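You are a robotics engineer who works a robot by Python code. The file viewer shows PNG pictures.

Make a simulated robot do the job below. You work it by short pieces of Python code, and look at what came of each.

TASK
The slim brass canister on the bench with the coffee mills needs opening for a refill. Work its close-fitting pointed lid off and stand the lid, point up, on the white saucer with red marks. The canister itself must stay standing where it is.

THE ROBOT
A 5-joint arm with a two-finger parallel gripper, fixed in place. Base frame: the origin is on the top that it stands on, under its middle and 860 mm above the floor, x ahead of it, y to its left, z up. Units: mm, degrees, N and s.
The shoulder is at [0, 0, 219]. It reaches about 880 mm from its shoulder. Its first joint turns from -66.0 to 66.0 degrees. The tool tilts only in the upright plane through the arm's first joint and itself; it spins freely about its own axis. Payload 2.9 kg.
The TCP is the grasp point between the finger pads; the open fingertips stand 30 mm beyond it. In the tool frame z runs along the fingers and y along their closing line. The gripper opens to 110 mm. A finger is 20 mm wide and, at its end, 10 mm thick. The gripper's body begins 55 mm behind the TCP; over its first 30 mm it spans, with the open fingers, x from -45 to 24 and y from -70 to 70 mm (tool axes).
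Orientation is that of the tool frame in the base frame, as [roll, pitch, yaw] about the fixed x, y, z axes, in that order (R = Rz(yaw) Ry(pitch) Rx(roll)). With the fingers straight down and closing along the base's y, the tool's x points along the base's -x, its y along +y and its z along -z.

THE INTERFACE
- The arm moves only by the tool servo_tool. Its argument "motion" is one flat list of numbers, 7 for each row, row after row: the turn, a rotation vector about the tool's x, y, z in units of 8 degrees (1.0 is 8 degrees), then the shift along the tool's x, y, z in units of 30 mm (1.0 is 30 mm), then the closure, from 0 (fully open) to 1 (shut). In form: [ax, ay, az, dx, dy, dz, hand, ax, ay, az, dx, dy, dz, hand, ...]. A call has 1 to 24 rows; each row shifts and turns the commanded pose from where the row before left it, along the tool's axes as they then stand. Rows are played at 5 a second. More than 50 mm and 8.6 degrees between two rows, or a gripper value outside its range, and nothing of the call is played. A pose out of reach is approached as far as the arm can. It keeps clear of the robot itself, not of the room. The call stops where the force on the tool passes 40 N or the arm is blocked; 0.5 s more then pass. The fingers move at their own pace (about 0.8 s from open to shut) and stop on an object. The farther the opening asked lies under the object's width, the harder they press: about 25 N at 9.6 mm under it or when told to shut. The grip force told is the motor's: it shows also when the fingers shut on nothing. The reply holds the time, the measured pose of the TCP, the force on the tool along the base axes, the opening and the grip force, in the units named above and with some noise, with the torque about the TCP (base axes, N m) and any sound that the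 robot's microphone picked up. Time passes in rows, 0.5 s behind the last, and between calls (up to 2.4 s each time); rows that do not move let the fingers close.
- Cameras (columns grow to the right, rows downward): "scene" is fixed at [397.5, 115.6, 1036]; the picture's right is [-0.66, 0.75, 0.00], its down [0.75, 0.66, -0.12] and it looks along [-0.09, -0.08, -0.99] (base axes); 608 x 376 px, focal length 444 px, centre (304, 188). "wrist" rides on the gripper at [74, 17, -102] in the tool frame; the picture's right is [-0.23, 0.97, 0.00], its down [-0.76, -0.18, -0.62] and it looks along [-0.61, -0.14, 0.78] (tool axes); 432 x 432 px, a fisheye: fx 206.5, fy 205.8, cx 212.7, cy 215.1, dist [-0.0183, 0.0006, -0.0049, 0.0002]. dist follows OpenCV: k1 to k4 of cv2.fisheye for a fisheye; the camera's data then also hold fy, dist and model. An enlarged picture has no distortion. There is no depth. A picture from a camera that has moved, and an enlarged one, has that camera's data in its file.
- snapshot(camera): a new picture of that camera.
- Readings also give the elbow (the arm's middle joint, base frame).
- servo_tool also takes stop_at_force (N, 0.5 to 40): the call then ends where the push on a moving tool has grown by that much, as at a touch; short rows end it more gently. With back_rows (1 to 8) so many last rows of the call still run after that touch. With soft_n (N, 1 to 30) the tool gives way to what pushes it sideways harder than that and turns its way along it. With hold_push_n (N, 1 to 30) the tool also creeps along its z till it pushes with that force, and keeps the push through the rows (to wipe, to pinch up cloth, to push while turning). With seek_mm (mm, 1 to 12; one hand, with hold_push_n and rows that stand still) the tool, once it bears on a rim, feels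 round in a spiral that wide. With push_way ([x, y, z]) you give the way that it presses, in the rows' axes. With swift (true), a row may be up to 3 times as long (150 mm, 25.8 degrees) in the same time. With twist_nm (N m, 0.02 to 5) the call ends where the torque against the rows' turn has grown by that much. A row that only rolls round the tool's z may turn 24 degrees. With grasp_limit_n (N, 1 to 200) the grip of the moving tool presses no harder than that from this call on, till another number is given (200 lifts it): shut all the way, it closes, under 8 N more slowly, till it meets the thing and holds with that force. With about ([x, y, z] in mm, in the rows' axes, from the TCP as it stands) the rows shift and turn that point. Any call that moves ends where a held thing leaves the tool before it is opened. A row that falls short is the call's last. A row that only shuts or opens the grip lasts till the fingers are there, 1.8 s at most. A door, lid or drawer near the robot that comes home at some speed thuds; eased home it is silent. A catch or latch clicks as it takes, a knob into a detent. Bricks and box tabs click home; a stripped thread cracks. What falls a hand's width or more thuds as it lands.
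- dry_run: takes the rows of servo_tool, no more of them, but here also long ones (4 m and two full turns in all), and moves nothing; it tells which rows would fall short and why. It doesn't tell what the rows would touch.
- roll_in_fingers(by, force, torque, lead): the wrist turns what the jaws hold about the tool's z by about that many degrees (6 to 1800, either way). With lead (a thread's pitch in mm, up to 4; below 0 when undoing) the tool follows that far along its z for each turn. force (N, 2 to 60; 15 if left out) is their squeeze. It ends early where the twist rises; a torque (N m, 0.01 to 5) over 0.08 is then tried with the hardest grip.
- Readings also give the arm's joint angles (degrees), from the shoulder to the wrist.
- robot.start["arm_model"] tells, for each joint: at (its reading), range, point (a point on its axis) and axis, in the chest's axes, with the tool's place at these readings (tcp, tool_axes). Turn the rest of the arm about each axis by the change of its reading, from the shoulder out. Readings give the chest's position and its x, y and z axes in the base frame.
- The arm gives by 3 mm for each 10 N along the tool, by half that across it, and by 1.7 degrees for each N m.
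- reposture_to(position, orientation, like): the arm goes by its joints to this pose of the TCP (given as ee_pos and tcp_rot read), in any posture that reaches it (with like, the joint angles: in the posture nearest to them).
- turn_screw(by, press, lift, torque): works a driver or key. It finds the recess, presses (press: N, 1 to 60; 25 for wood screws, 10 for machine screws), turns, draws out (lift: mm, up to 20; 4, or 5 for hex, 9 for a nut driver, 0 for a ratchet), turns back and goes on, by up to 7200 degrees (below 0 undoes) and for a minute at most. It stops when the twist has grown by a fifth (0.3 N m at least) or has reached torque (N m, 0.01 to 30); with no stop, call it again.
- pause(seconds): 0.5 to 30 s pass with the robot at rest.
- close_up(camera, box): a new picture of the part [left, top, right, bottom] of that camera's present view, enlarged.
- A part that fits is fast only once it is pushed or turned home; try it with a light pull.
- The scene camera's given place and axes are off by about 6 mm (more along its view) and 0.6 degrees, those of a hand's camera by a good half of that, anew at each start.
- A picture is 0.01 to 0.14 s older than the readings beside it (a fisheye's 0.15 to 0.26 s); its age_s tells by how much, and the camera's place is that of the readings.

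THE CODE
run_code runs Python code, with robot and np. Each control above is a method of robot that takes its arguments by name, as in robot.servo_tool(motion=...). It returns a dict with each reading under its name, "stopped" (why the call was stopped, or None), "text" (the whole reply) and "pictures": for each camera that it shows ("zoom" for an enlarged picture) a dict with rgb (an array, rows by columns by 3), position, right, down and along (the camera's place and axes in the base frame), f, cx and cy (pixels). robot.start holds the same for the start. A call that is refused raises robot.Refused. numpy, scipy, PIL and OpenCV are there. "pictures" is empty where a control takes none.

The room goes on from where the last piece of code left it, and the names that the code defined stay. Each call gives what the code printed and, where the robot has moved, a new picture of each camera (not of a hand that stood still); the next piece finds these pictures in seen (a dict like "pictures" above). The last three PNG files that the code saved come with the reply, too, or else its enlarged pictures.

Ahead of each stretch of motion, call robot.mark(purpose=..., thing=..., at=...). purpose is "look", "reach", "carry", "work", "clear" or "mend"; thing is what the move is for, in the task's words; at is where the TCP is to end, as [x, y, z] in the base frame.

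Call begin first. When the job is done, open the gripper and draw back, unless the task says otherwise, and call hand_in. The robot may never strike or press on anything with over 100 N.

Request:
begin()

```text
The code runs in /workdir/runs/start0.
time: 0.0
ee_pos: [316.1, -223.6, 423.2]
tcp_rot: [-180.0, -0.1, 180.0]
wrist_force: [-0.5, 0.7, 0.7]
torque: [-0.01, 0.01, 0.03]
width: 110.0
gripper_force: 0.1
joint angles: [35.3, 4.2, 0.0, 79.2, 0.0, 96.7, -35.3]
elbow: [44.4, -33.8, 555.8]
chest position: [1.0, 0.1, 218.2]
chest axes: [[1.0, 0.0, 0.0], [0.0, 1.0, 0.0], [0.0, 0.0, 1.0]]
at 0 s; pictures: scene, wrist
```

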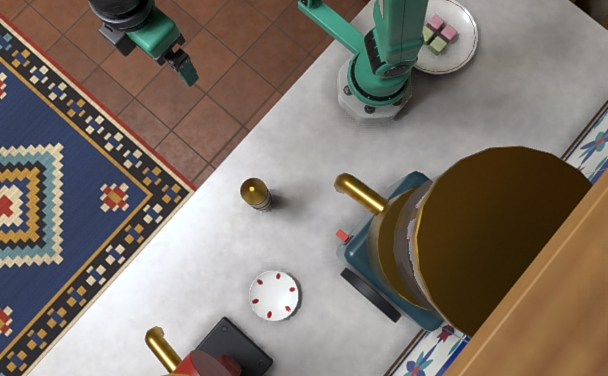

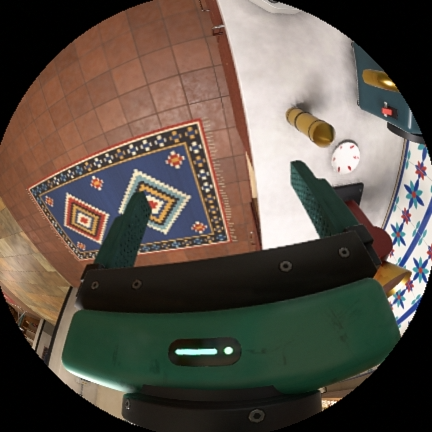

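```python
print(robot.start.keys())
print(robot.start['arm_model'])
for k,v in robot.start['pictures'].items():
    print(k,{a:b for a,b in v.items() if a!='rgb'})
from PIL import Image
z1=robot.close_up(camera='scene',box=[220,160,300,230])
z2=robot.close_up(camera='wrist',box=[275,90,365,180])
z3=robot.close_up(camera='scene',box=[230,255,320,335])
for z in (z1,z2,z3):
    print(z['text']); print({a:b for a,b in z['pictures']['zoom'].items() if a!='rgb'}, z['pictures']['zoom']['rgb'].shape)
```

```text
dict_keys(['stopped', 'text', 'time', 'ee_pos', 'tcp_rot', 'wrist_force', 'torque', 'width', 'gripper_force', 'joint angles', 'elbow', 'chest position', 'chest axes', 'pictures', 'arm_model'])
{'at': [35.33, 4.15, 0.0, 79.17, 0.0, 96.67, -35.34], 'range': [[-64.0, 64.0], [-84.0, 118.0], [0.0, 0.0], [2.0, 147.0], [0.0, 0.0], [-107.0, 124.0], [-172.0, 172.0]], 'point': [[0.0, 0.0, -119.0], [0.0, 0.0, 0.0], [6.0, -4.3, 101.7], [43.8, -31.0, 337.0], [129.1, -91.6, 378.6], [316.5, -224.4, 405.4], [316.5, -224.4, 339.4]], 'axis': [[0.0, 0.0, -1.0], [0.5784, 0.8158, 0.0], [0.0, 0.0, 0.0], [0.5784, 0.8158, 0.0], [0.0, 0.0, 0.0], [0.5784, 0.8158, 0.0], [0.0001, 0.0, -1.0]], 'slides': [False, False, False, False, False, False, False], 'tcp': [316.5, -224.4, 204.4], 'tool_axes': [[-1.0, -0.0001, -0.0001], [-0.0001, 1.0, 0.0], [0.0001, 0.0, -1.0]]}
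scene {'position': array([ 397.5,  115.6, 1036. ]), 'right': array([-0.6611,  0.7503,  0.    ]), 'down': array([ 0.7451,  0.6565, -0.1173]), 'along': array([-0.088 , -0.0776, -0.9931]), 'f': 444.3, 'cx': 304.0, 'cy': 188.0, 'age_s': 0.034}
wrist {'position': array([ 243.3, -207.5,  526. ]), 'right': array([ 0.226 ,  0.9741, -0.0017]), 'down': array([ 0.7626, -0.1759,  0.6225]), 'along': array([ 0.6061, -0.1421, -0.7826]), 'f': 206.5, 'cx': 212.7, 'cy': 215.1, 'fy': 205.8, 'dist': array([-0.0183,  0.0006, -0.0049,  0.0002]), 'model': 'fisheye', 'age_s': 0.225}
5.37 times; it has an f, cx and cy of its own
{'position': array([ 397.5,  115.6, 1036. ]), 'right': array([-0.6611,  0.7503,  0.    ]), 'down': array([ 0.7451,  0.6565, -0.1173]), 'along': array([-0.088 , -0.0776, -0.9931]), 'f': 2386.7, 'cx': 540.3, 'cy': 150.4, 'age_s': 0.034} (376, 608, 3)
2.53 times; it has an f, cx and cy of its own
{'position': array([ 243.3, -207.5,  526. ]), 'right': array([ 0.226 ,  0.9741, -0.0017]), 'down': array([ 0.7626, -0.1759,  0.6225]), 'along': array([ 0.6061, -0.1421, -0.7826]), 'f': 522.9, 'cx': -165.0, 'cy': 508.3, 'age_s': 0.225} (432, 432, 3)
4.70 times; it has an f, cx and cy of its own
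{'position': array([ 397.5,  115.6, 1036. ]), 'right': array([-0.6611,  0.7503,  0.    ]), 'down': array([ 0.7451,  0.6565, -0.1173]), 'along': array([-0.088 , -0.0776, -0.9931]), 'f': 2088.4, 'cx': 440.3, 'cy': -314.9, 'age_s': 0.034} (376, 608, 3)
at 0 s; pictures: 002_zoom.png, 003_zoom.png, 004_zoom.png
```

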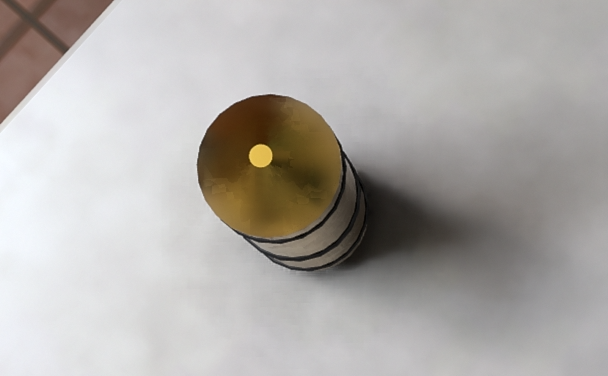

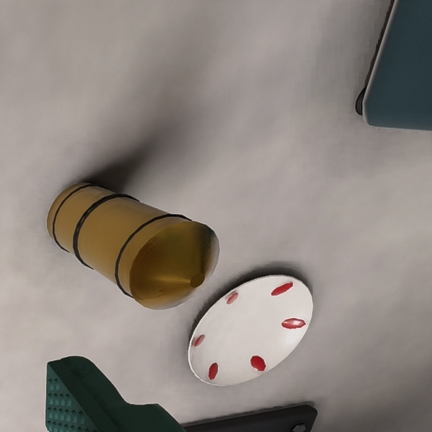

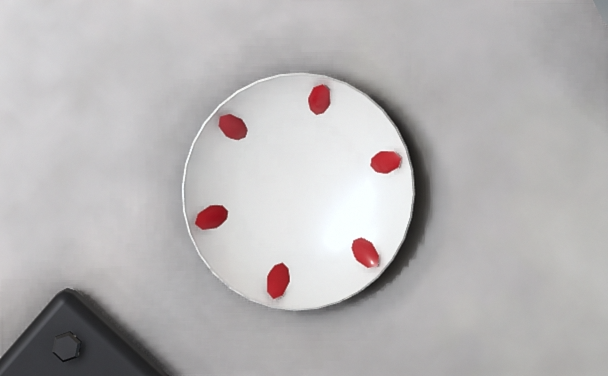

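```python
def ray(p,u,v):
    if p.get('model')=='fisheye':
        import cv2
        K=np.array([[p['f'],0,p['cx']],[0,p['fy'],p['cy']],[0,0,1.]])
        x,y=cv2.fisheye.undistortPoints(np.array([[[u,v]]],float),K,np.array(p['dist'],float))[0,0]
    else:
        x=(u-p['cx'])/p['f']; y=(v-p['cy'])/p['f']
    d=x*np.array(p['right'])+y*np.array(p['down'])+np.array(p['along'])
    return np.array(p['position'],float), d/np.linalg.norm(d)
def tri(*rays):
    A=np.zeros((3,3));b=np.zeros(3)
    for o,d in rays:
        M=np.eye(3)-np.outer(d,d);A+=M;b+=M@o
    X=np.linalg.solve(A,b)
    return X,[np.linalg.norm(np.cross(X-o,d)) for o,d in rays]
def onz(p,u,v,z):
    o,d=ray(p,u,v); return o+d*(z-o[2])/d[2]
def proj(p,X):
    X=np.atleast_2d(X)-np.array(p['position'])
    x=X@p['right'];y=X@p['down'];z=X@p['along']
    if p.get('model')=='fisheye':
        r=np.hypot(x,y);th=np.arctan2(r,z);k=p['dist']
        td=th*(1+k[0]*th**2+k[1]*th**4+k[2]*th**6+k[3]*th**8)
        return np.c_[p['cx']+p['f']*td*x/r,p['cy']+p['fy']*td*y/r]
    return np.c_[p['cx']+p['f']*x/z,p['cy']+p['f']*y/z]
P1,P2,P3=[z['pictures']['zoom'] for z in (z1,z2,z3)]
print('tip',tri(ray(P1,260.5,155.5),ray(P2,198,280)))
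print('saucer',tri(ray(P3,298,191),ray(P2,251,330)))
for z in (0,10,20): print(onz(P3,298,191,z),onz(P3,182,191,z),onz(P3,414,191,z))
zz=robot.close_up(camera='wrist',box=[282,100,338,156])
P4=zz['pictures']['zoom']
print({a:b for a,b in P4.items() if a!='rgb'})
Image.fromarray(P4['rgb']).resize((1080,1080),Image.LANCZOS).save('a.png')
zz=robot.close_up(camera='scene',box=[228,172,292,216])
P5=zz['pictures']['zoom']
Image.fromarray(P5['rgb']).resize((1216,752),Image.LANCZOS).save('b.png')
Image.fromarray(robot.start['pictures']['scene']['rgb']).resize((1216,752),Image.LANCZOS).save('c.png')
```

```text
tip (array([383.92296166, -19.71267229, 196.19045705]), [np.float64(6.954647784129533), np.float64(6.954647784129517)])
saucer (array([527.83462136, 151.19790996,   4.02777763]), [np.float64(9.899628693124289), np.float64(9.899628693124278)])
[536.99169458 146.33805021   0.        ] [574.23313168 104.07175123   0.        ] [499.75025747 188.6043492    0.        ]
[535.64524965 146.04135089  10.        ] [572.52721342 104.18302776  10.        ] [498.76328587 187.89967402  10.        ]
[534.29880472 145.74465156  20.        ] [570.82129516 104.29430429  20.        ] [497.77631428 187.19499883  20.        ]
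{'position': array([ 243.3, -207.5,  526. ]), 'right': array([ 0.226 ,  0.9741, -0.0017]), 'down': array([ 0.7626, -0.1759,  0.6225]), 'along': array([ 0.6061, -0.1421, -0.7826]), 'f': 950.0, 'cx': -342.6, 'cy': 719.7, 'age_s': 0.225}
at 0 s; pictures: a.png, b.png, c.png
```

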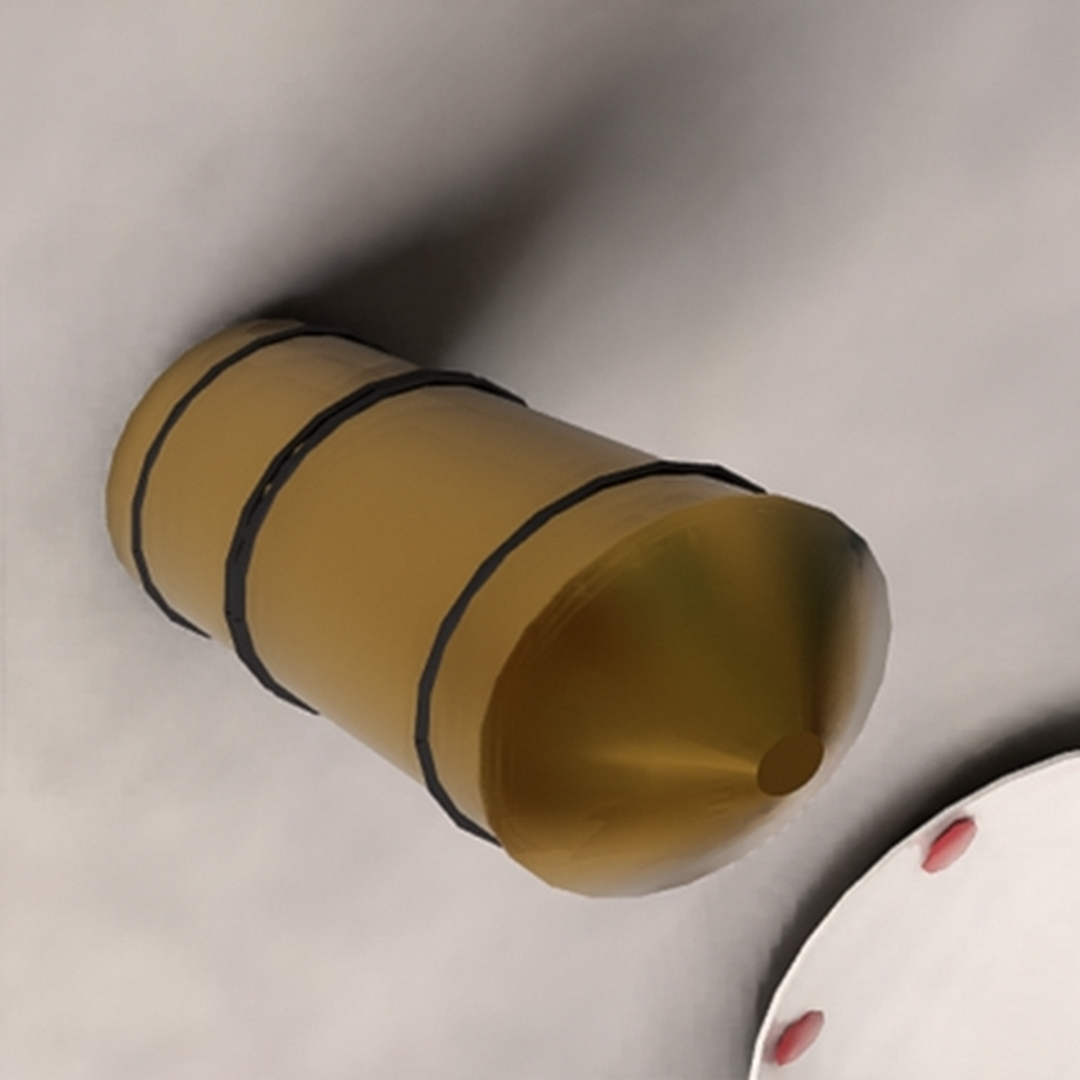

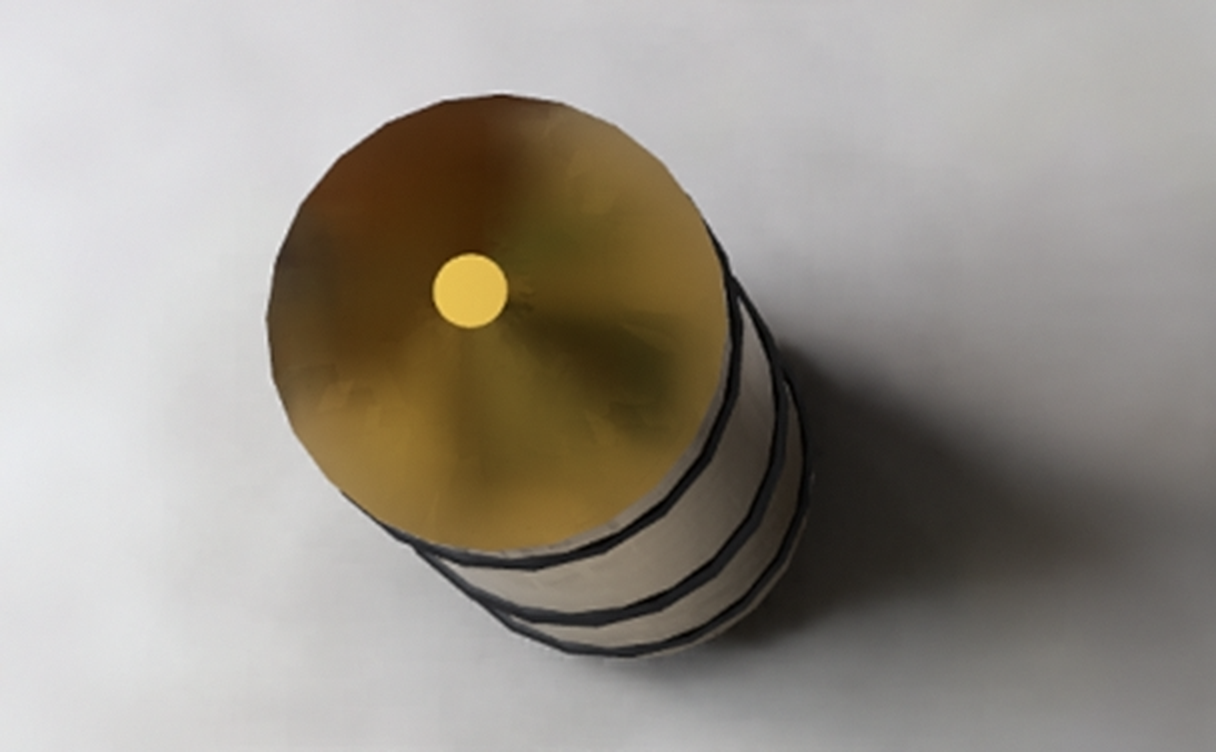

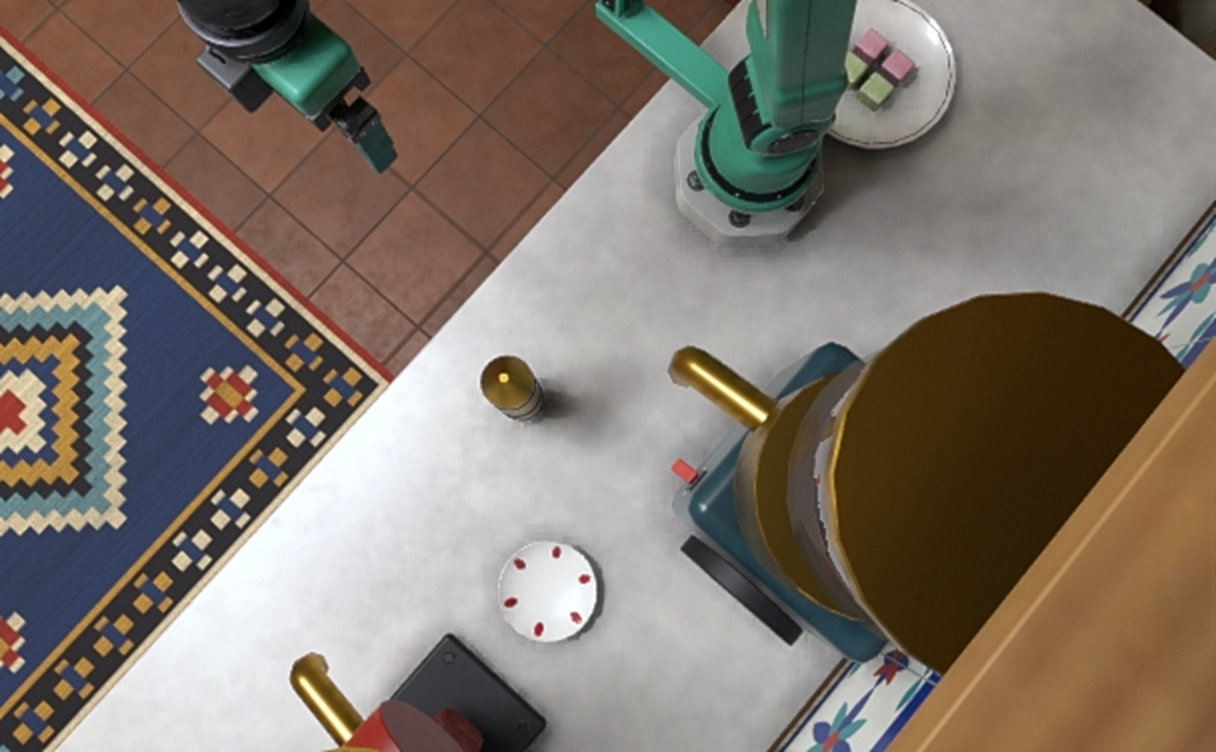

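```python
from scipy.optimize import least_squares
# points in a.png (x2.5)
rings={
'bot':[(106,500),(112,460),(135,412),(170,370),(215,335),(255,320),(112,545)],
'b1':[(137,520),(145,470),(175,415),(215,373),(260,343),(310,331),(143,580),(175,617)],
'b2':[(234,590),(243,535),(270,480),(320,425),(370,392),(420,377),(470,380),(243,650),(280,692)],
'b3':[(422,720),(432,665),(465,597),(520,535),(590,488),(660,468),(720,472),(430,785),(460,820)],
'top':[(481,760),(492,695),(530,628),(590,565),(660,520),(760,494),(830,513),(872,555),(890,620),(875,680),(610,897),(550,885),(500,845),(680,886)]}
def fit(P,rings,tip,s,x0,z0):
    names=list(rings)
    def res(q):
        cx,cy,r,zt=q[:4];out=[]
        for i,n in enumerate(names):
            z=0 if n=='bot' else q[4+i]
            rr=r+(0.5 if n[0]=='b' and n!='bot' else 0)
            for u,v in rings[n]:
                X=onz(P,u/s,v/s,z); out.append(np.hypot(X[0]-cx,X[1]-cy)-rr)
        X=onz(P,tip[0]/s,tip[1]/s,zt); out+= [X[0]-cx,X[1]-cy, q[4]]
        return out
    r=least_squares(res,list(x0)+list(z0)); return r.x.round(1), np.round(r.fun,1)
print(fit(P4,rings,(790,763),2.5,[384,-20,26,190],[0,20,70,140,165]))
for z in (160,170,180): 
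    a=onz(P5,267/2,322/2,z);b=onz(P5,729/2,322/2,z);print(z,(a+b)/2,np.linalg.norm(a-b))
for z in (180,190,200): print(onz(P5,470/2,290/2,z))
S=robot.start['pictures']['scene']
print(proj(S,[[0,0,0],[0,0,20],[0,0,100],[316.1,-223.6+60,393.2]])*2)
zz=robot.close_up(camera='scene',box=[320,40,440,130]);P6=zz['pictures']['zoom']
zz=robot.close_up(camera='scene',box=[130,20,230,100]);P7=zz['pictures']['zoom']
print(proj(P6,[[0,0,0],[0,0,20],[0,0,100]]),proj(P7,[[316.1,-223.6+60,393.2]]))
```

```text
(array([376.2, -18.4,  26.1, 199.2,  -0. ,  19.5,  71.9, 151. , 170.6]), array([-0.2,  0.1,  0. , -0.1,  0.3,  0.4, -0.6, -0.5,  0.2,  0.1,  0.1,
        0.4,  0.1, -0.2, -1.2, -0.4,  0.1,  0.2,  0.1,  0.2,  0. , -0.3,
       -0.3, -0.9,  0. ,  0.1,  0.2, -0. , -0.1, -0.5, -0.7,  0.3, -0.4,
        0.4,  0.7,  0.4, -0. , -0.2, -0.1, -0.2, -0. ,  0.4, -0.2,  0.5,
        0.5,  0.6,  0.8,  0.3, -0.2, -0. ]))
160 [390.28150813 -24.16290262 160.        ] 53.62348798577574
170 [390.363911   -22.56743569 170.        ] 53.01134771196554
180 [390.44631388 -20.97196877 180.        ] 52.39920743815527
[389.83771289 -25.80771345 180.        ]
[389.92722559 -24.15575418 190.        ]
[390.01673829 -22.50379491 200.        ]
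[[753.82401074 168.47334633]
 [756.57474303 162.57885182]
 [768.70012696 136.59558578]
 [400.67109872 151.52319686]]
[[291.12875437 184.77341076]
 [296.87507933 172.45971487]
 [322.20520557 118.1802452 ]] [[399.53275104 262.0315151 ]]
at 0 s; pictures: 007_zoom.png, 008_zoom.png
```

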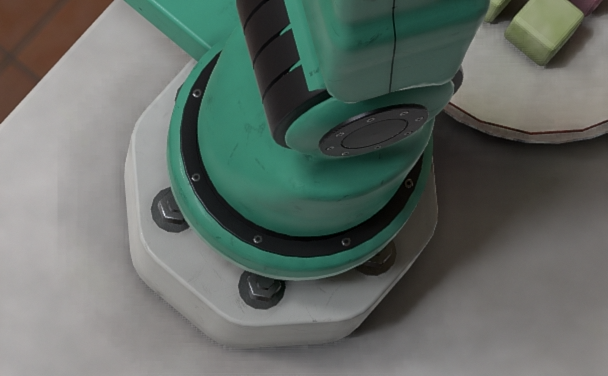

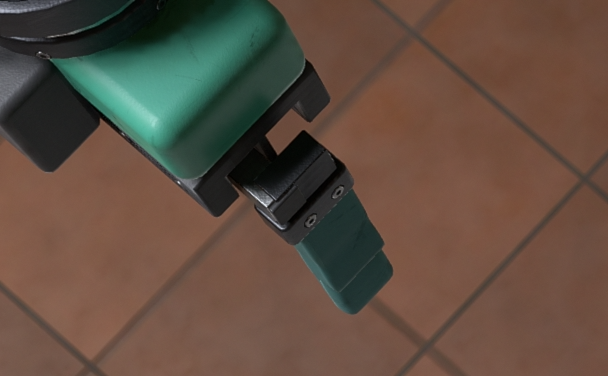

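```python
zz=robot.close_up(camera='wrist',box=[288,106,314,132]);Pa=zz['pictures']['zoom'];print(zz['text'])
Image.fromarray(Pa['rgb']).resize((864,864),Image.LANCZOS).save('a.png')
zz=robot.close_up(camera='wrist',box=[302,116,328,142]);Pb=zz['pictures']['zoom']
Image.fromarray(Pb['rgb']).resize((864,864),Image.LANCZOS).save('b.png')
Image.fromarray(robot.start['pictures']['wrist']['rgb']).resize((1296,1296),Image.LANCZOS).save('c.png')
```

```text
7.80 times; it has an f, cx and cy of its own
at 0 s; pictures: a.png, b.png, c.png
```

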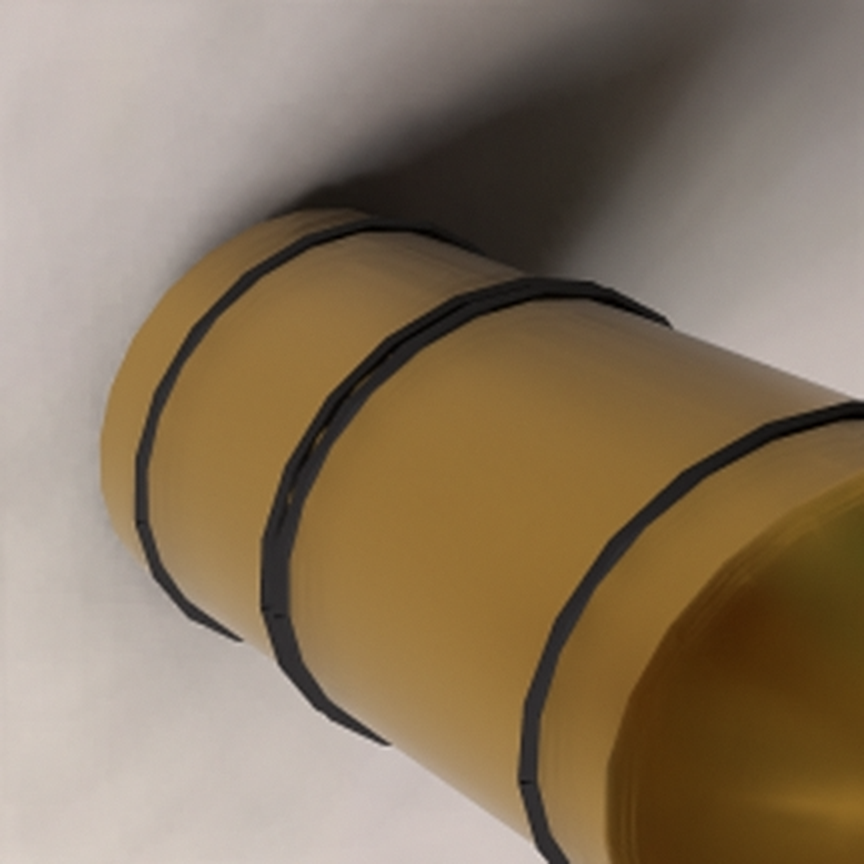

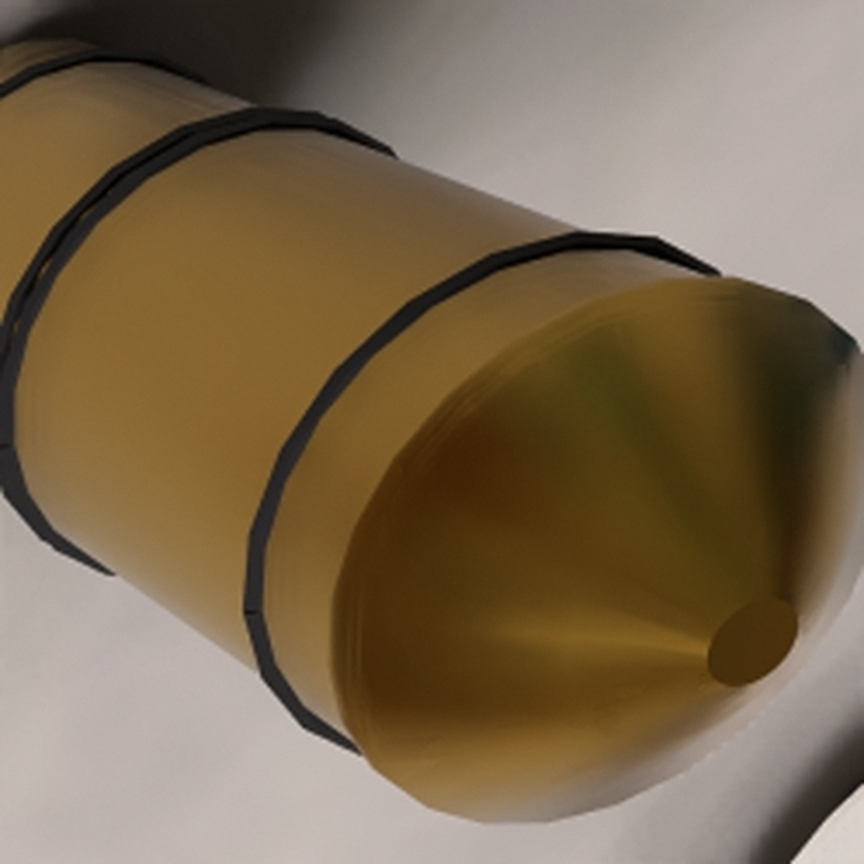

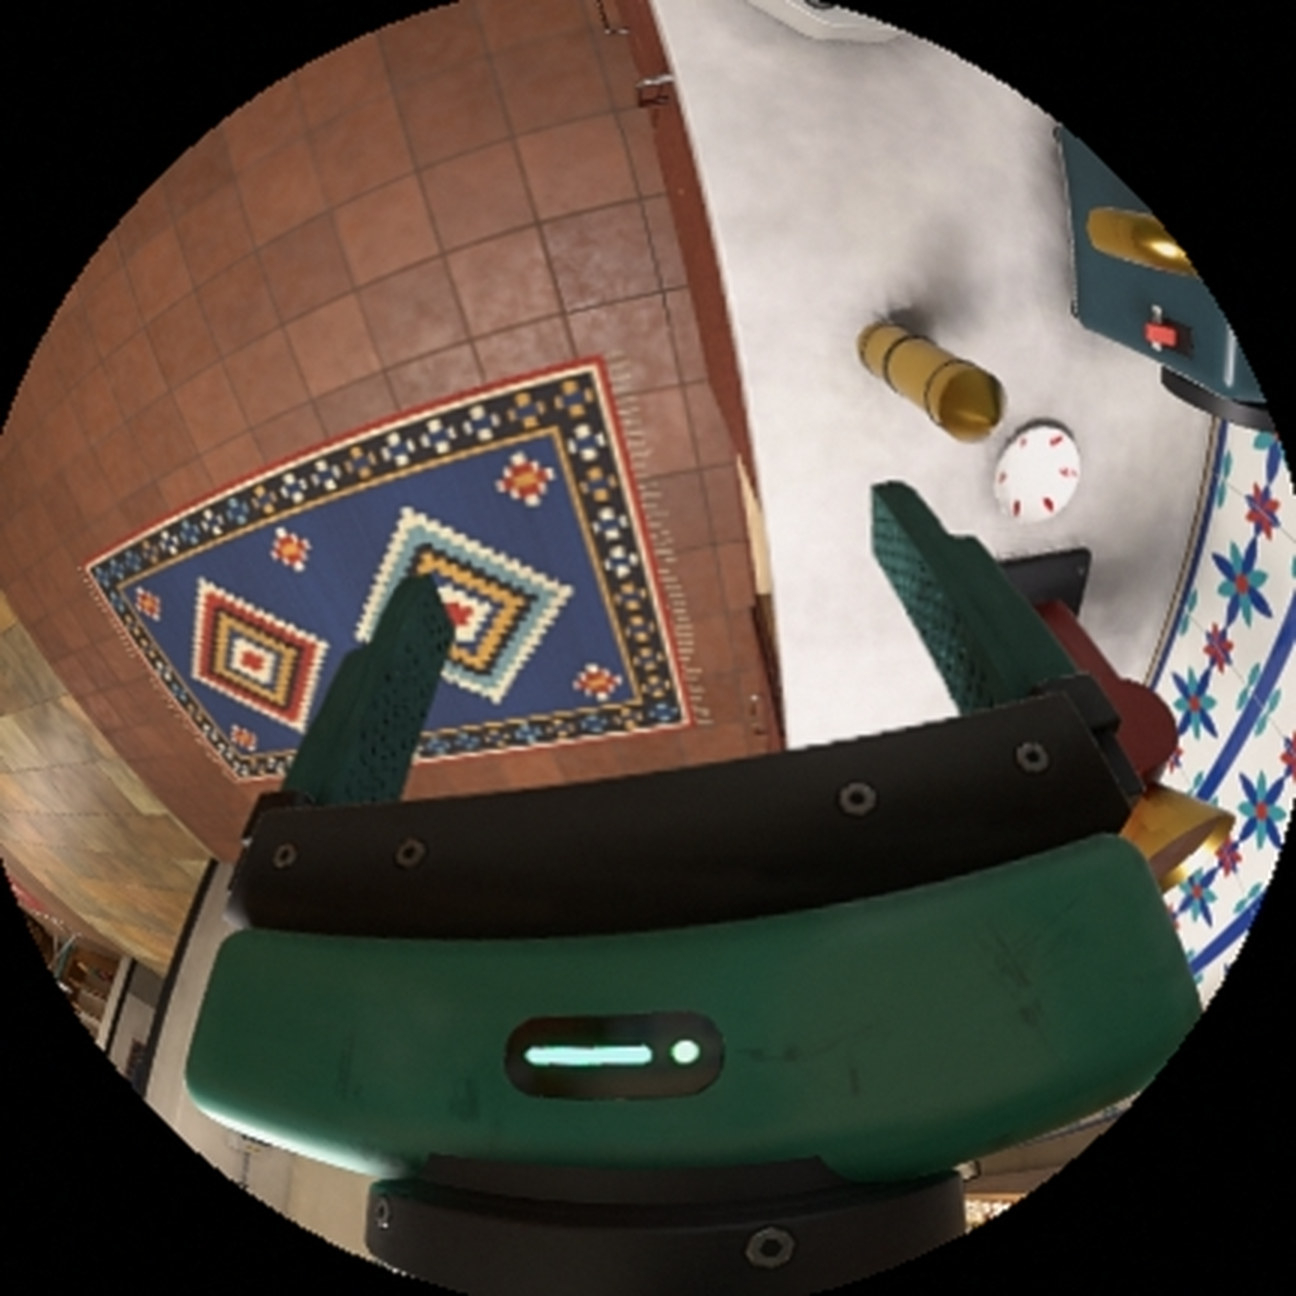

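```python
from scipy.spatial.transform import Rotation as Rot
from scipy.interpolate import CubicSpline
def Rm(rpy): return Rot.from_euler('xyz',rpy,degrees=True)
def down(yaw=0): return Rot.from_euler('z',yaw,degrees=True)*Rm([180,0,180])
last=robot.start
def rows_from(p0,R0,poses):
    out=[];p=np.array(p0,float);R=R0
    for q,Q,h in poses:
        out+=list((R.inv()*Q).as_rotvec(degrees=True)/8)+list(R.inv().apply(np.array(q)-p)/30)+[h]
        p=np.array(q,float);R=Q
    return [float(x) for x in out]
def bez(pts,t):
    pts=[np.array(p,float) for p in pts]
    while len(pts)>1: pts=[a*(1-t)+b*t for a,b in zip(pts[:-1],pts[1:])]
    return pts[0]
def path(ctrl,R0,R1,h0,h1,n):
    T=np.linspace(0,1,400);B=np.array([bez(ctrl,t) for t in T])
    L=np.r_[0,np.cumsum(np.linalg.norm(np.diff(B,axis=0),axis=1))]
    out=[];rv=(R0.inv()*R1).as_rotvec()
    for i in range(1,n+1):
        s=0.5-0.5*np.cos(np.pi*i/n)
        out.append((bez(ctrl,np.interp(s*L[-1],L,T)),R0*Rot.from_rotvec(rv*s),h0+(h1-h0)*s))
    return out
p0=np.array(last['ee_pos']);R0=down(0)
tgt=[377,-19,245]
ps=path([p0,[372,-35,350],tgt],R0,down(0),0,0.22,12)
m=rows_from(p0,R0,ps)
print(robot.dry_run(motion=m)['text'])
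robot.mark(purpose='reach',thing='pointed lid of the brass canister',at=[377,-19,155])
last=robot.servo_tool(motion=m);print(last['text'])
```

```text
every row is in reach
time: 2.9
ee_pos: [377.6, -19.7, 246.3]
tcp_rot: [-180.0, -0.2, 179.9]
wrist_force: [-0.8, -0.2, 0.2]
torque: [0.0, -0.02, 0.02]
width: 86.2
gripper_force: 0.0
joint angles: [3.0, 4.6, 0.0, 108.9, 0.0, 66.6, -2.9]
elbow: [56.8, -2.5, 554.6]
joints allow a turn about the tool's z of: [170.0, -170.0]
chest position: [1.0, 0.1, 218.2]
chest axes: [[1.0, 0.0, 0.0], [0.0, 1.0, 0.0], [0.0, 0.0, 1.0]]
at 3 s; pictures: scene, wrist
```

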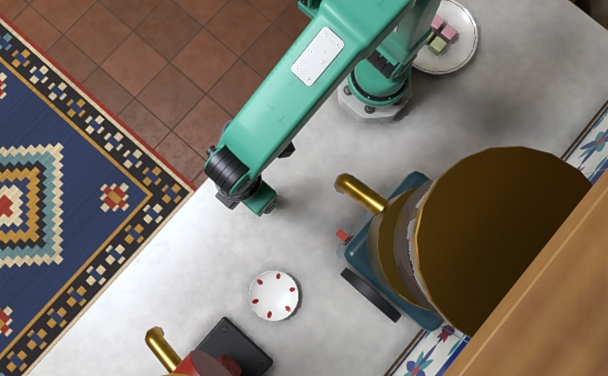

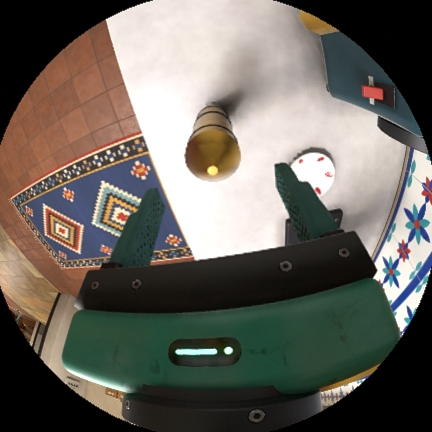

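```python
zz=robot.close_up(camera='wrist',box=[165,92,261,188]);Q1=zz['pictures']['zoom'];print(zz['text'])
print({a:b for a,b in Q1.items() if a!='rgb'})
Image.fromarray(Q1['rgb']).resize((1080,1080),Image.LANCZOS).save('a.png')
zz=robot.close_up(camera='wrist',box=[278,138,348,208]);Q2=zz['pictures']['zoom']
Image.fromarray(Q2['rgb']).resize((864,864),Image.LANCZOS).save('b.png')
sn=robot.snapshot(camera='wrist');print(sn['text']);W1=sn['pictures']['wrist']
Image.fromarray(W1['rgb']).resize((1296,1296),Image.LANCZOS).save('c.png')
```

```text
3.66 times; it has an f, cx and cy of its own
{'position': array([306.6,  -2.9, 348.5]), 'right': array([ 2.279e-01,  9.737e-01, -5.000e-04]), 'down': array([ 0.7616, -0.1779,  0.6232]), 'along': array([ 0.6067, -0.1425, -0.7821]), 'f': 755.7, 'cx': 214.6, 'cy': 531.9, 'age_s': 0.22}
taken
at 3 s; pictures: a.png, b.png, c.png
```

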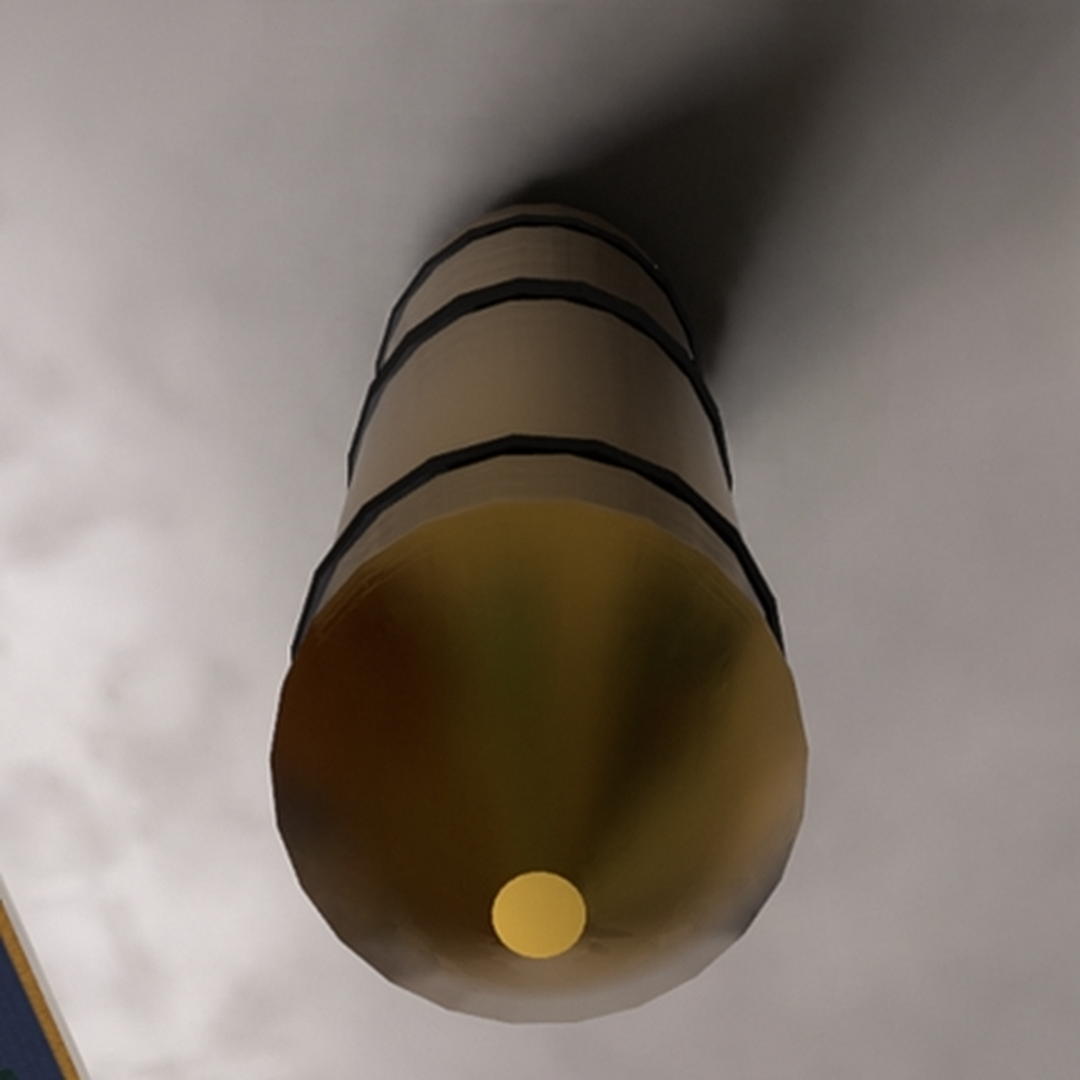

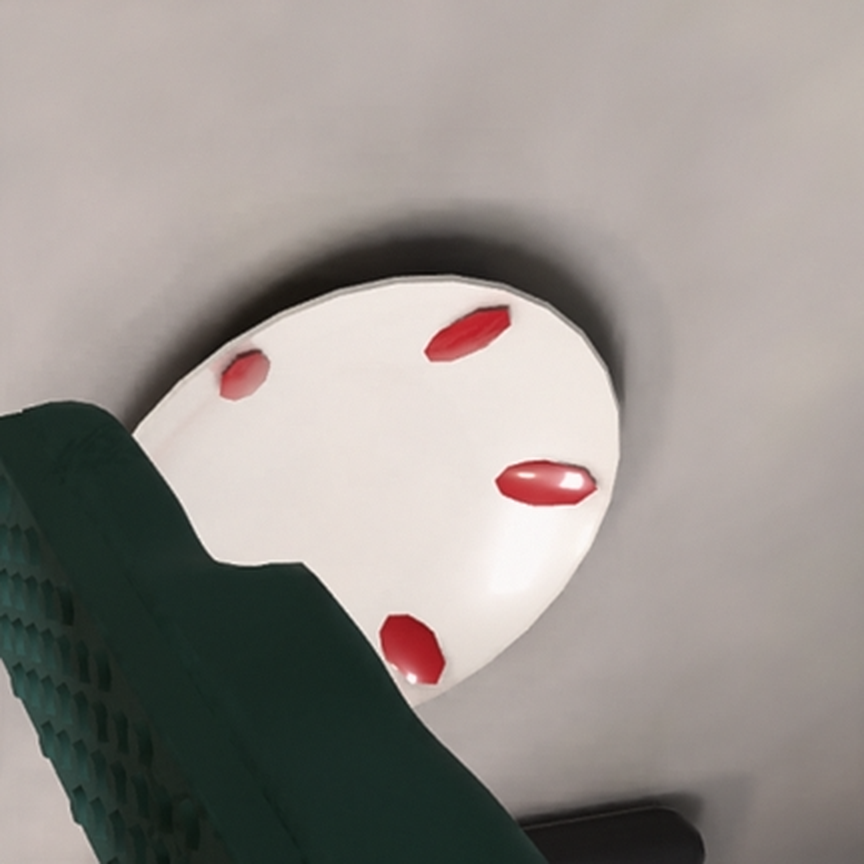

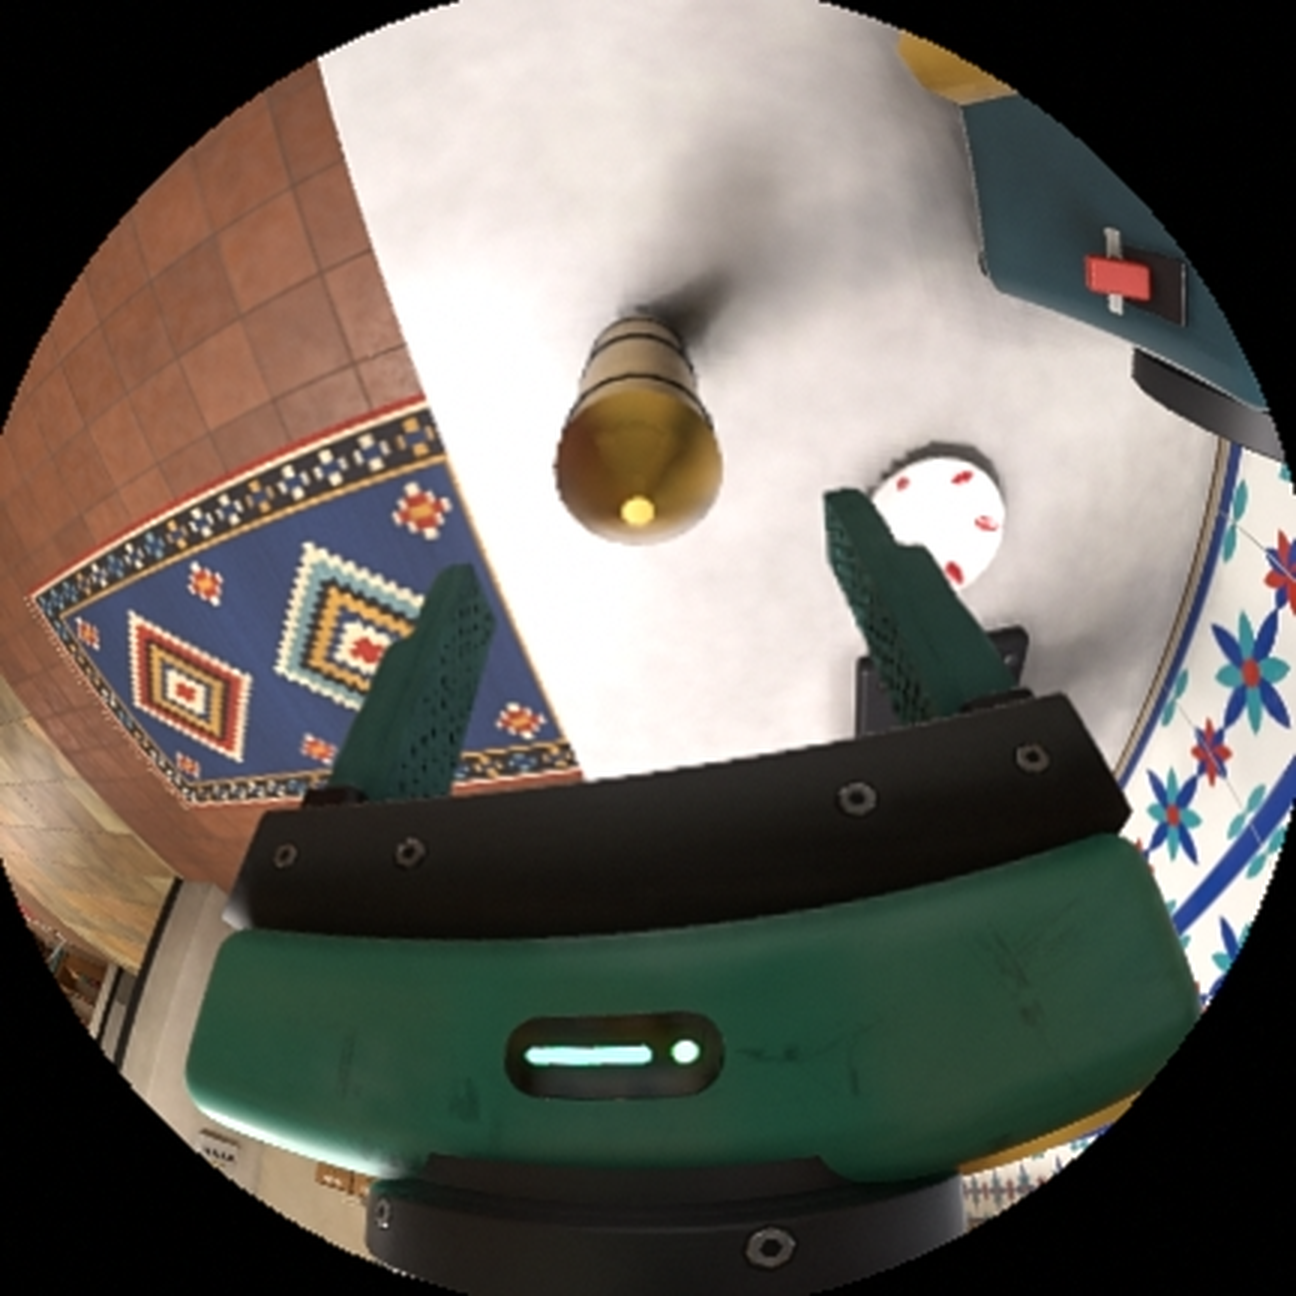

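```python
print('tip',tri(ray(P4,790/2.5,763/2.5),ray(Q1,539/2.5,915/2.5)))
r2={'bot':[(540,203),(500,208),(580,210)],
'b1':[(540,219),(470,237),(425,270),(392,320),(600,232),(655,270),(685,330)],
'b2':[(535,288),(465,303),(410,343),(370,400),(590,295),(650,327),(700,385)],
'b3':[(520,444),(440,463),(370,508),(320,575),(600,450),(675,483),(735,540),(770,605)],
'top':[(540,499),(440,518),(380,557),(640,517),(720,575),(285,685),(271,760),(280,830),(340,940),(450,1010),(545,1024),(690,980),(785,875),(807,755),(795,690)]}
print(fit(Q1,r2,(539,915),2.5,[377,-19,26,199],[0,20,70,150,170]))
def circ(P,pts,s,z):
    X=np.array([onz(P,u/s,v/s,z) for u,v in pts])
    r=least_squares(lambda q:np.hypot(X[:,0]-q[0],X[:,1]-q[1])-q[2],[X[:,0].mean(),X[:,1].mean(),30]);return r.x.round(1),np.abs(r.fun).max().round(2)
for z in (164,167,170,173): print(z,circ(Q1,r2['top'],2.5,z),circ(P4,rings['top'],2.5,z))
for a,b in [((232,298),(245,374)),((282,288),(468,333)),((293,323.5),(546,483)),((258,363),(412,649))]:
    print('mark',tri(ray(P2,*a),ray(Q2,b[0]/2,b[1]/2)))
rim2=[(140,427),(190,372),(275,315),(385,277),(455,275),(545,300),(605,365),(620,440),(600,530),(530,628),(440,694)]
rim1=[(188,355),(195,330),(215,302),(245,283),(280,275),(305,284),(313,305),(305,333),(280,362),(250,381),(220,386),(197,377)]
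for z in (8,12,16,20): print(z,circ(Q2,rim2,2,z),circ(P2,rim1,1,z))
print({a:b for a,b in W1.items() if a!='rgb'})
print({a:b for a,b in seen['wrist'].items() if a!='rgb'})
zz=robot.close_up(camera='wrist',box=[130,110,310,260]);Q3=zz['pictures']['zoom']
import cv2
im=cv2.resize(Q3['rgb'],None,fx=3,fy=3,interpolation=cv2.INTER_CUBIC)
R=Rm(last['tcp_rot']);p=np.array(last['ee_pos']);w=last['width']/2
for sx in (-10,0,10):
  for sy in (-w,w,-w-10,w+10):
    for sz in (30,0):
        u,v=proj(Q3,p+R.apply([sx,sy,sz]))[0]*3;cv2.circle(im,(int(u),int(v)),3,(255,0,0) if sz else (255,255,0),-1)
Image.fromarray(im).save('a.png')
```

```text
tip (array([376.52308459, -19.3469221 , 200.84055862]), [np.float64(0.678662706747429), np.float64(0.6786627067474478)])
(array([378.1, -19.5,  26. , 199.1,   0. ,  20.1,  74.3, 152.2, 171.6]), array([ 0. ,  0.1, -0.1,  0.1, -0.1, -0.1, -0.3,  0.1,  0.2, -0.9,  0.1,
        0.1, -0.2, -0.4,  0.1, -0.1, -0.3,  0.1,  0.1, -0. , -0.3,  0.1,
        0. , -0.2, -0.5,  0.6,  0.5, -0.1,  0.6, -0.1, -0.1, -0. , -0.1,
        0.1,  0.2,  0.1,  0.2,  0.4,  0. , -0.1,  0. ,  0. ,  0. ]))
164 (array([381.1, -20.1,  27.3]), np.float64(0.4)) (array([379. , -15.1,  26.8]), np.float64(0.41))
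167 (array([379.9, -19.9,  26.8]), np.float64(0.39)) (array([377.9, -16.7,  26.6]), np.float64(0.41))
170 (array([378.7, -19.6,  26.4]), np.float64(0.38)) (array([376.7, -18.3,  26.4]), np.float64(0.41))
173 (array([377.4, -19.3,  26. ]), np.float64(0.38)) (array([375.6, -19.9,  26.2]), np.float64(0.4))
mark (array([478.63706857, 125.41147779,  11.48323666]), [np.float64(0.9626816319381825), np.float64(0.9626816319381237)])
mark (array([477.60111119, 166.1410504 ,  15.69577583]), [np.float64(1.103299067558251), np.float64(1.1032990675582837)])
mark (array([516.43266057, 187.06012814,  14.57001671]), [np.float64(0.8420836683274697), np.float64(0.8420836683274529)])
mark (array([551.90867147, 163.77268585,  15.64366301]), [np.float64(0.845429527843858), np.float64(0.8454295278437574)])
8 (array([523.3, 149.9,  56.1]), np.float64(0.36)) (array([520.6, 151.4,  55.9]), np.float64(0.93))
12 (array([520.8, 148.1,  55.4]), np.float64(0.36)) (array([518.4, 148.6,  55.4]), np.float64(0.92))
16 (array([518.2, 146.4,  54.8]), np.float64(0.35)) (array([516.3, 145.9,  55. ]), np.float64(0.91))
20 (array([515.7, 144.6,  54.1]), np.float64(0.35)) (array([514.1, 143.1,  54.6]), np.float64(0.9))
{'position': array([306.6,  -2.9, 348.5]), 'right': array([ 2.279e-01,  9.737e-01, -5.000e-04]), 'down': array([ 0.7616, -0.1779,  0.6232]), 'along': array([ 0.6067, -0.1425, -0.7821]), 'f': 206.5, 'cx': 212.7, 'cy': 215.1, 'fy': 205.8, 'dist': array([-0.0183,  0.0006, -0.0049,  0.0002]), 'model': 'fisheye', 'age_s': 0.22}
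{'position': array([306.6,  -2.9, 348.5]), 'right': array([ 2.279e-01,  9.737e-01, -5.000e-04]), 'down': array([ 0.7616, -0.1779,  0.6232]), 'along': array([ 0.6067, -0.1425, -0.7821]), 'f': 206.5, 'cx': 212.7, 'cy': 215.1, 'fy': 205.8, 'dist': array([-0.0183,  0.0006, -0.0049,  0.0002]), 'model': 'fisheye', 'age_s': 0.22}
at 3 s; pictures: a.png
```

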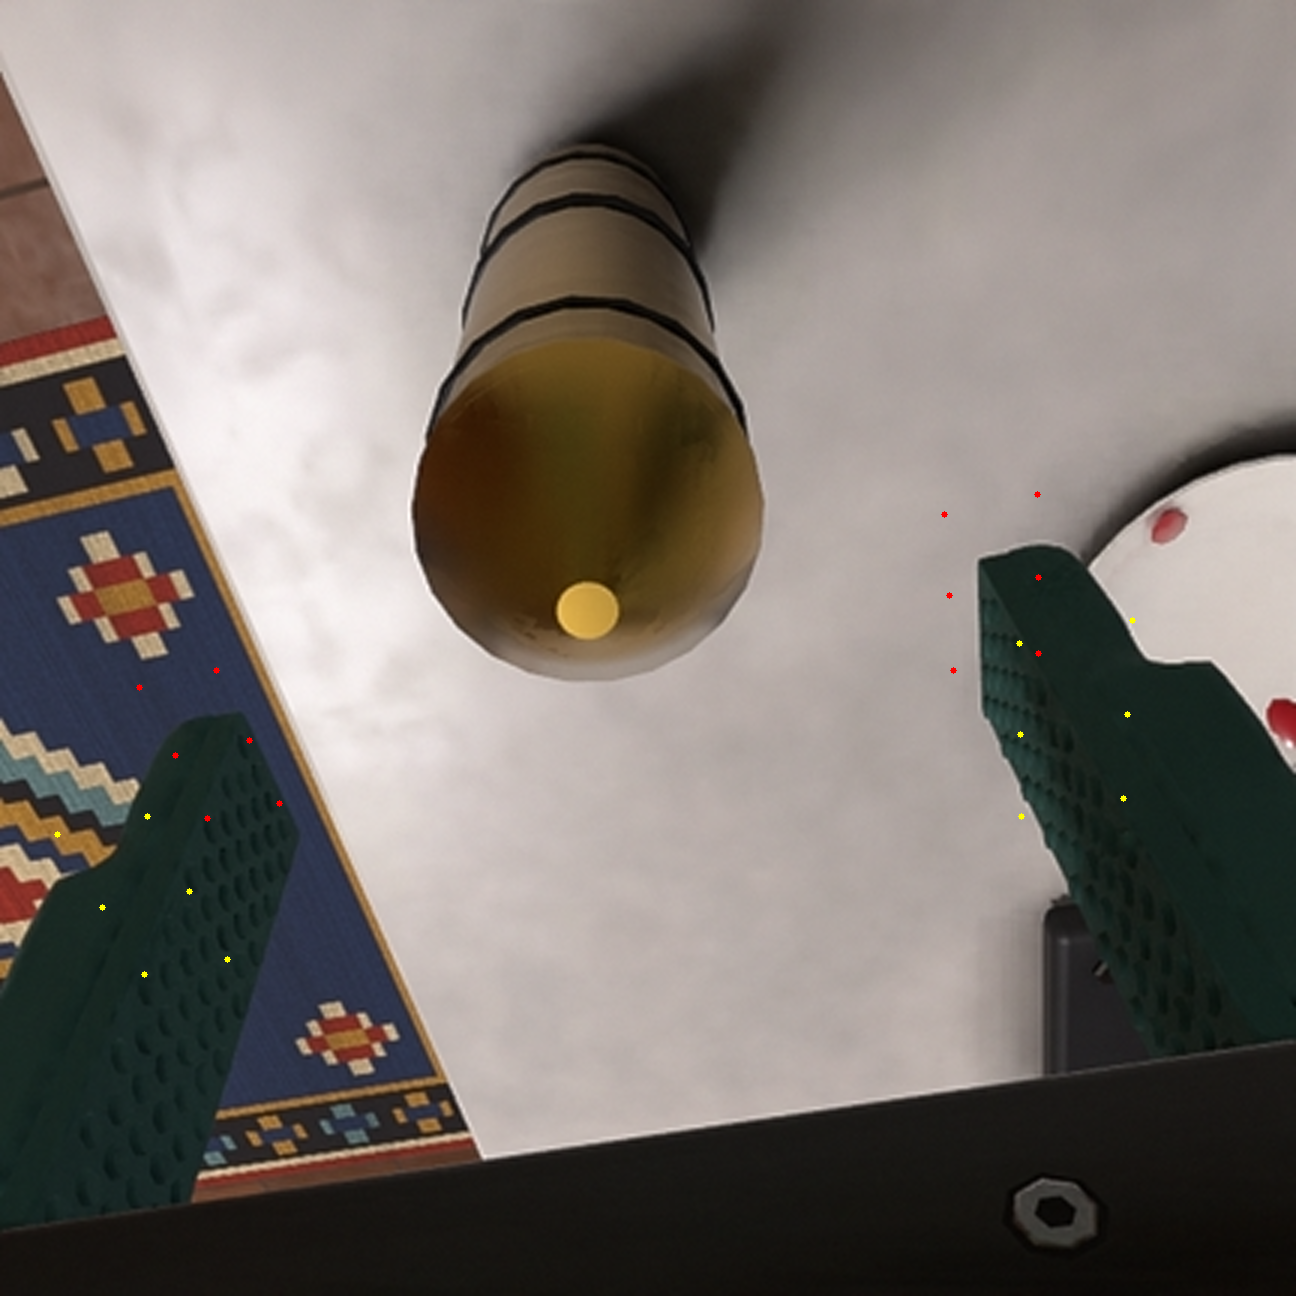

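```python
obs=[((10,w,30),(979,560)),((-10,w,30),(983,712)),((10,-w,30),(242,714)),((-10,-w,30),(299,835))]
def res(q):
    return np.concatenate([proj(Q3,p+R.apply(a)+q)[0]*3-np.array(b) for a,b in obs])
r=least_squares(res,[0,0,0.]);print(r.x,r.fun)
za=robot.close_up(camera='wrist',box=[262,155,352,245]);Qa=za['pictures']['zoom']
zb=robot.close_up(camera='wrist',box=[92,182,182,272]);Qb=zb['pictures']['zoom']
for Q,n in ((Qa,'a'),(Qb,'b')):
    im=cv2.resize(Q['rgb'],None,fx=2.5,fy=2.5,interpolation=cv2.INTER_CUBIC)
    im=(255*(im/255.)**0.55).astype(np.uint8)
    for sx in (-10,10):
      for sy in (-w,w):
        for sz in (30,20,10,0,-10,-20,-30):
            u,v=proj(Q,p+R.apply([sx,sy,sz])+r.x)[0]*2.5;cv2.circle(im,(int(u),int(v)),3,(255,0,0) if sz else (255,255,0),-1)
    Image.fromarray(im).save(n+'.png')
```

```text
[3.90386106 2.41574376 3.95839764] [-1.78833269 -2.99569587 -0.16258245 -0.77058564 -0.9811305  -2.55587052
  3.34820656  7.13569807]
at 3 s; pictures: a.png, b.png
```

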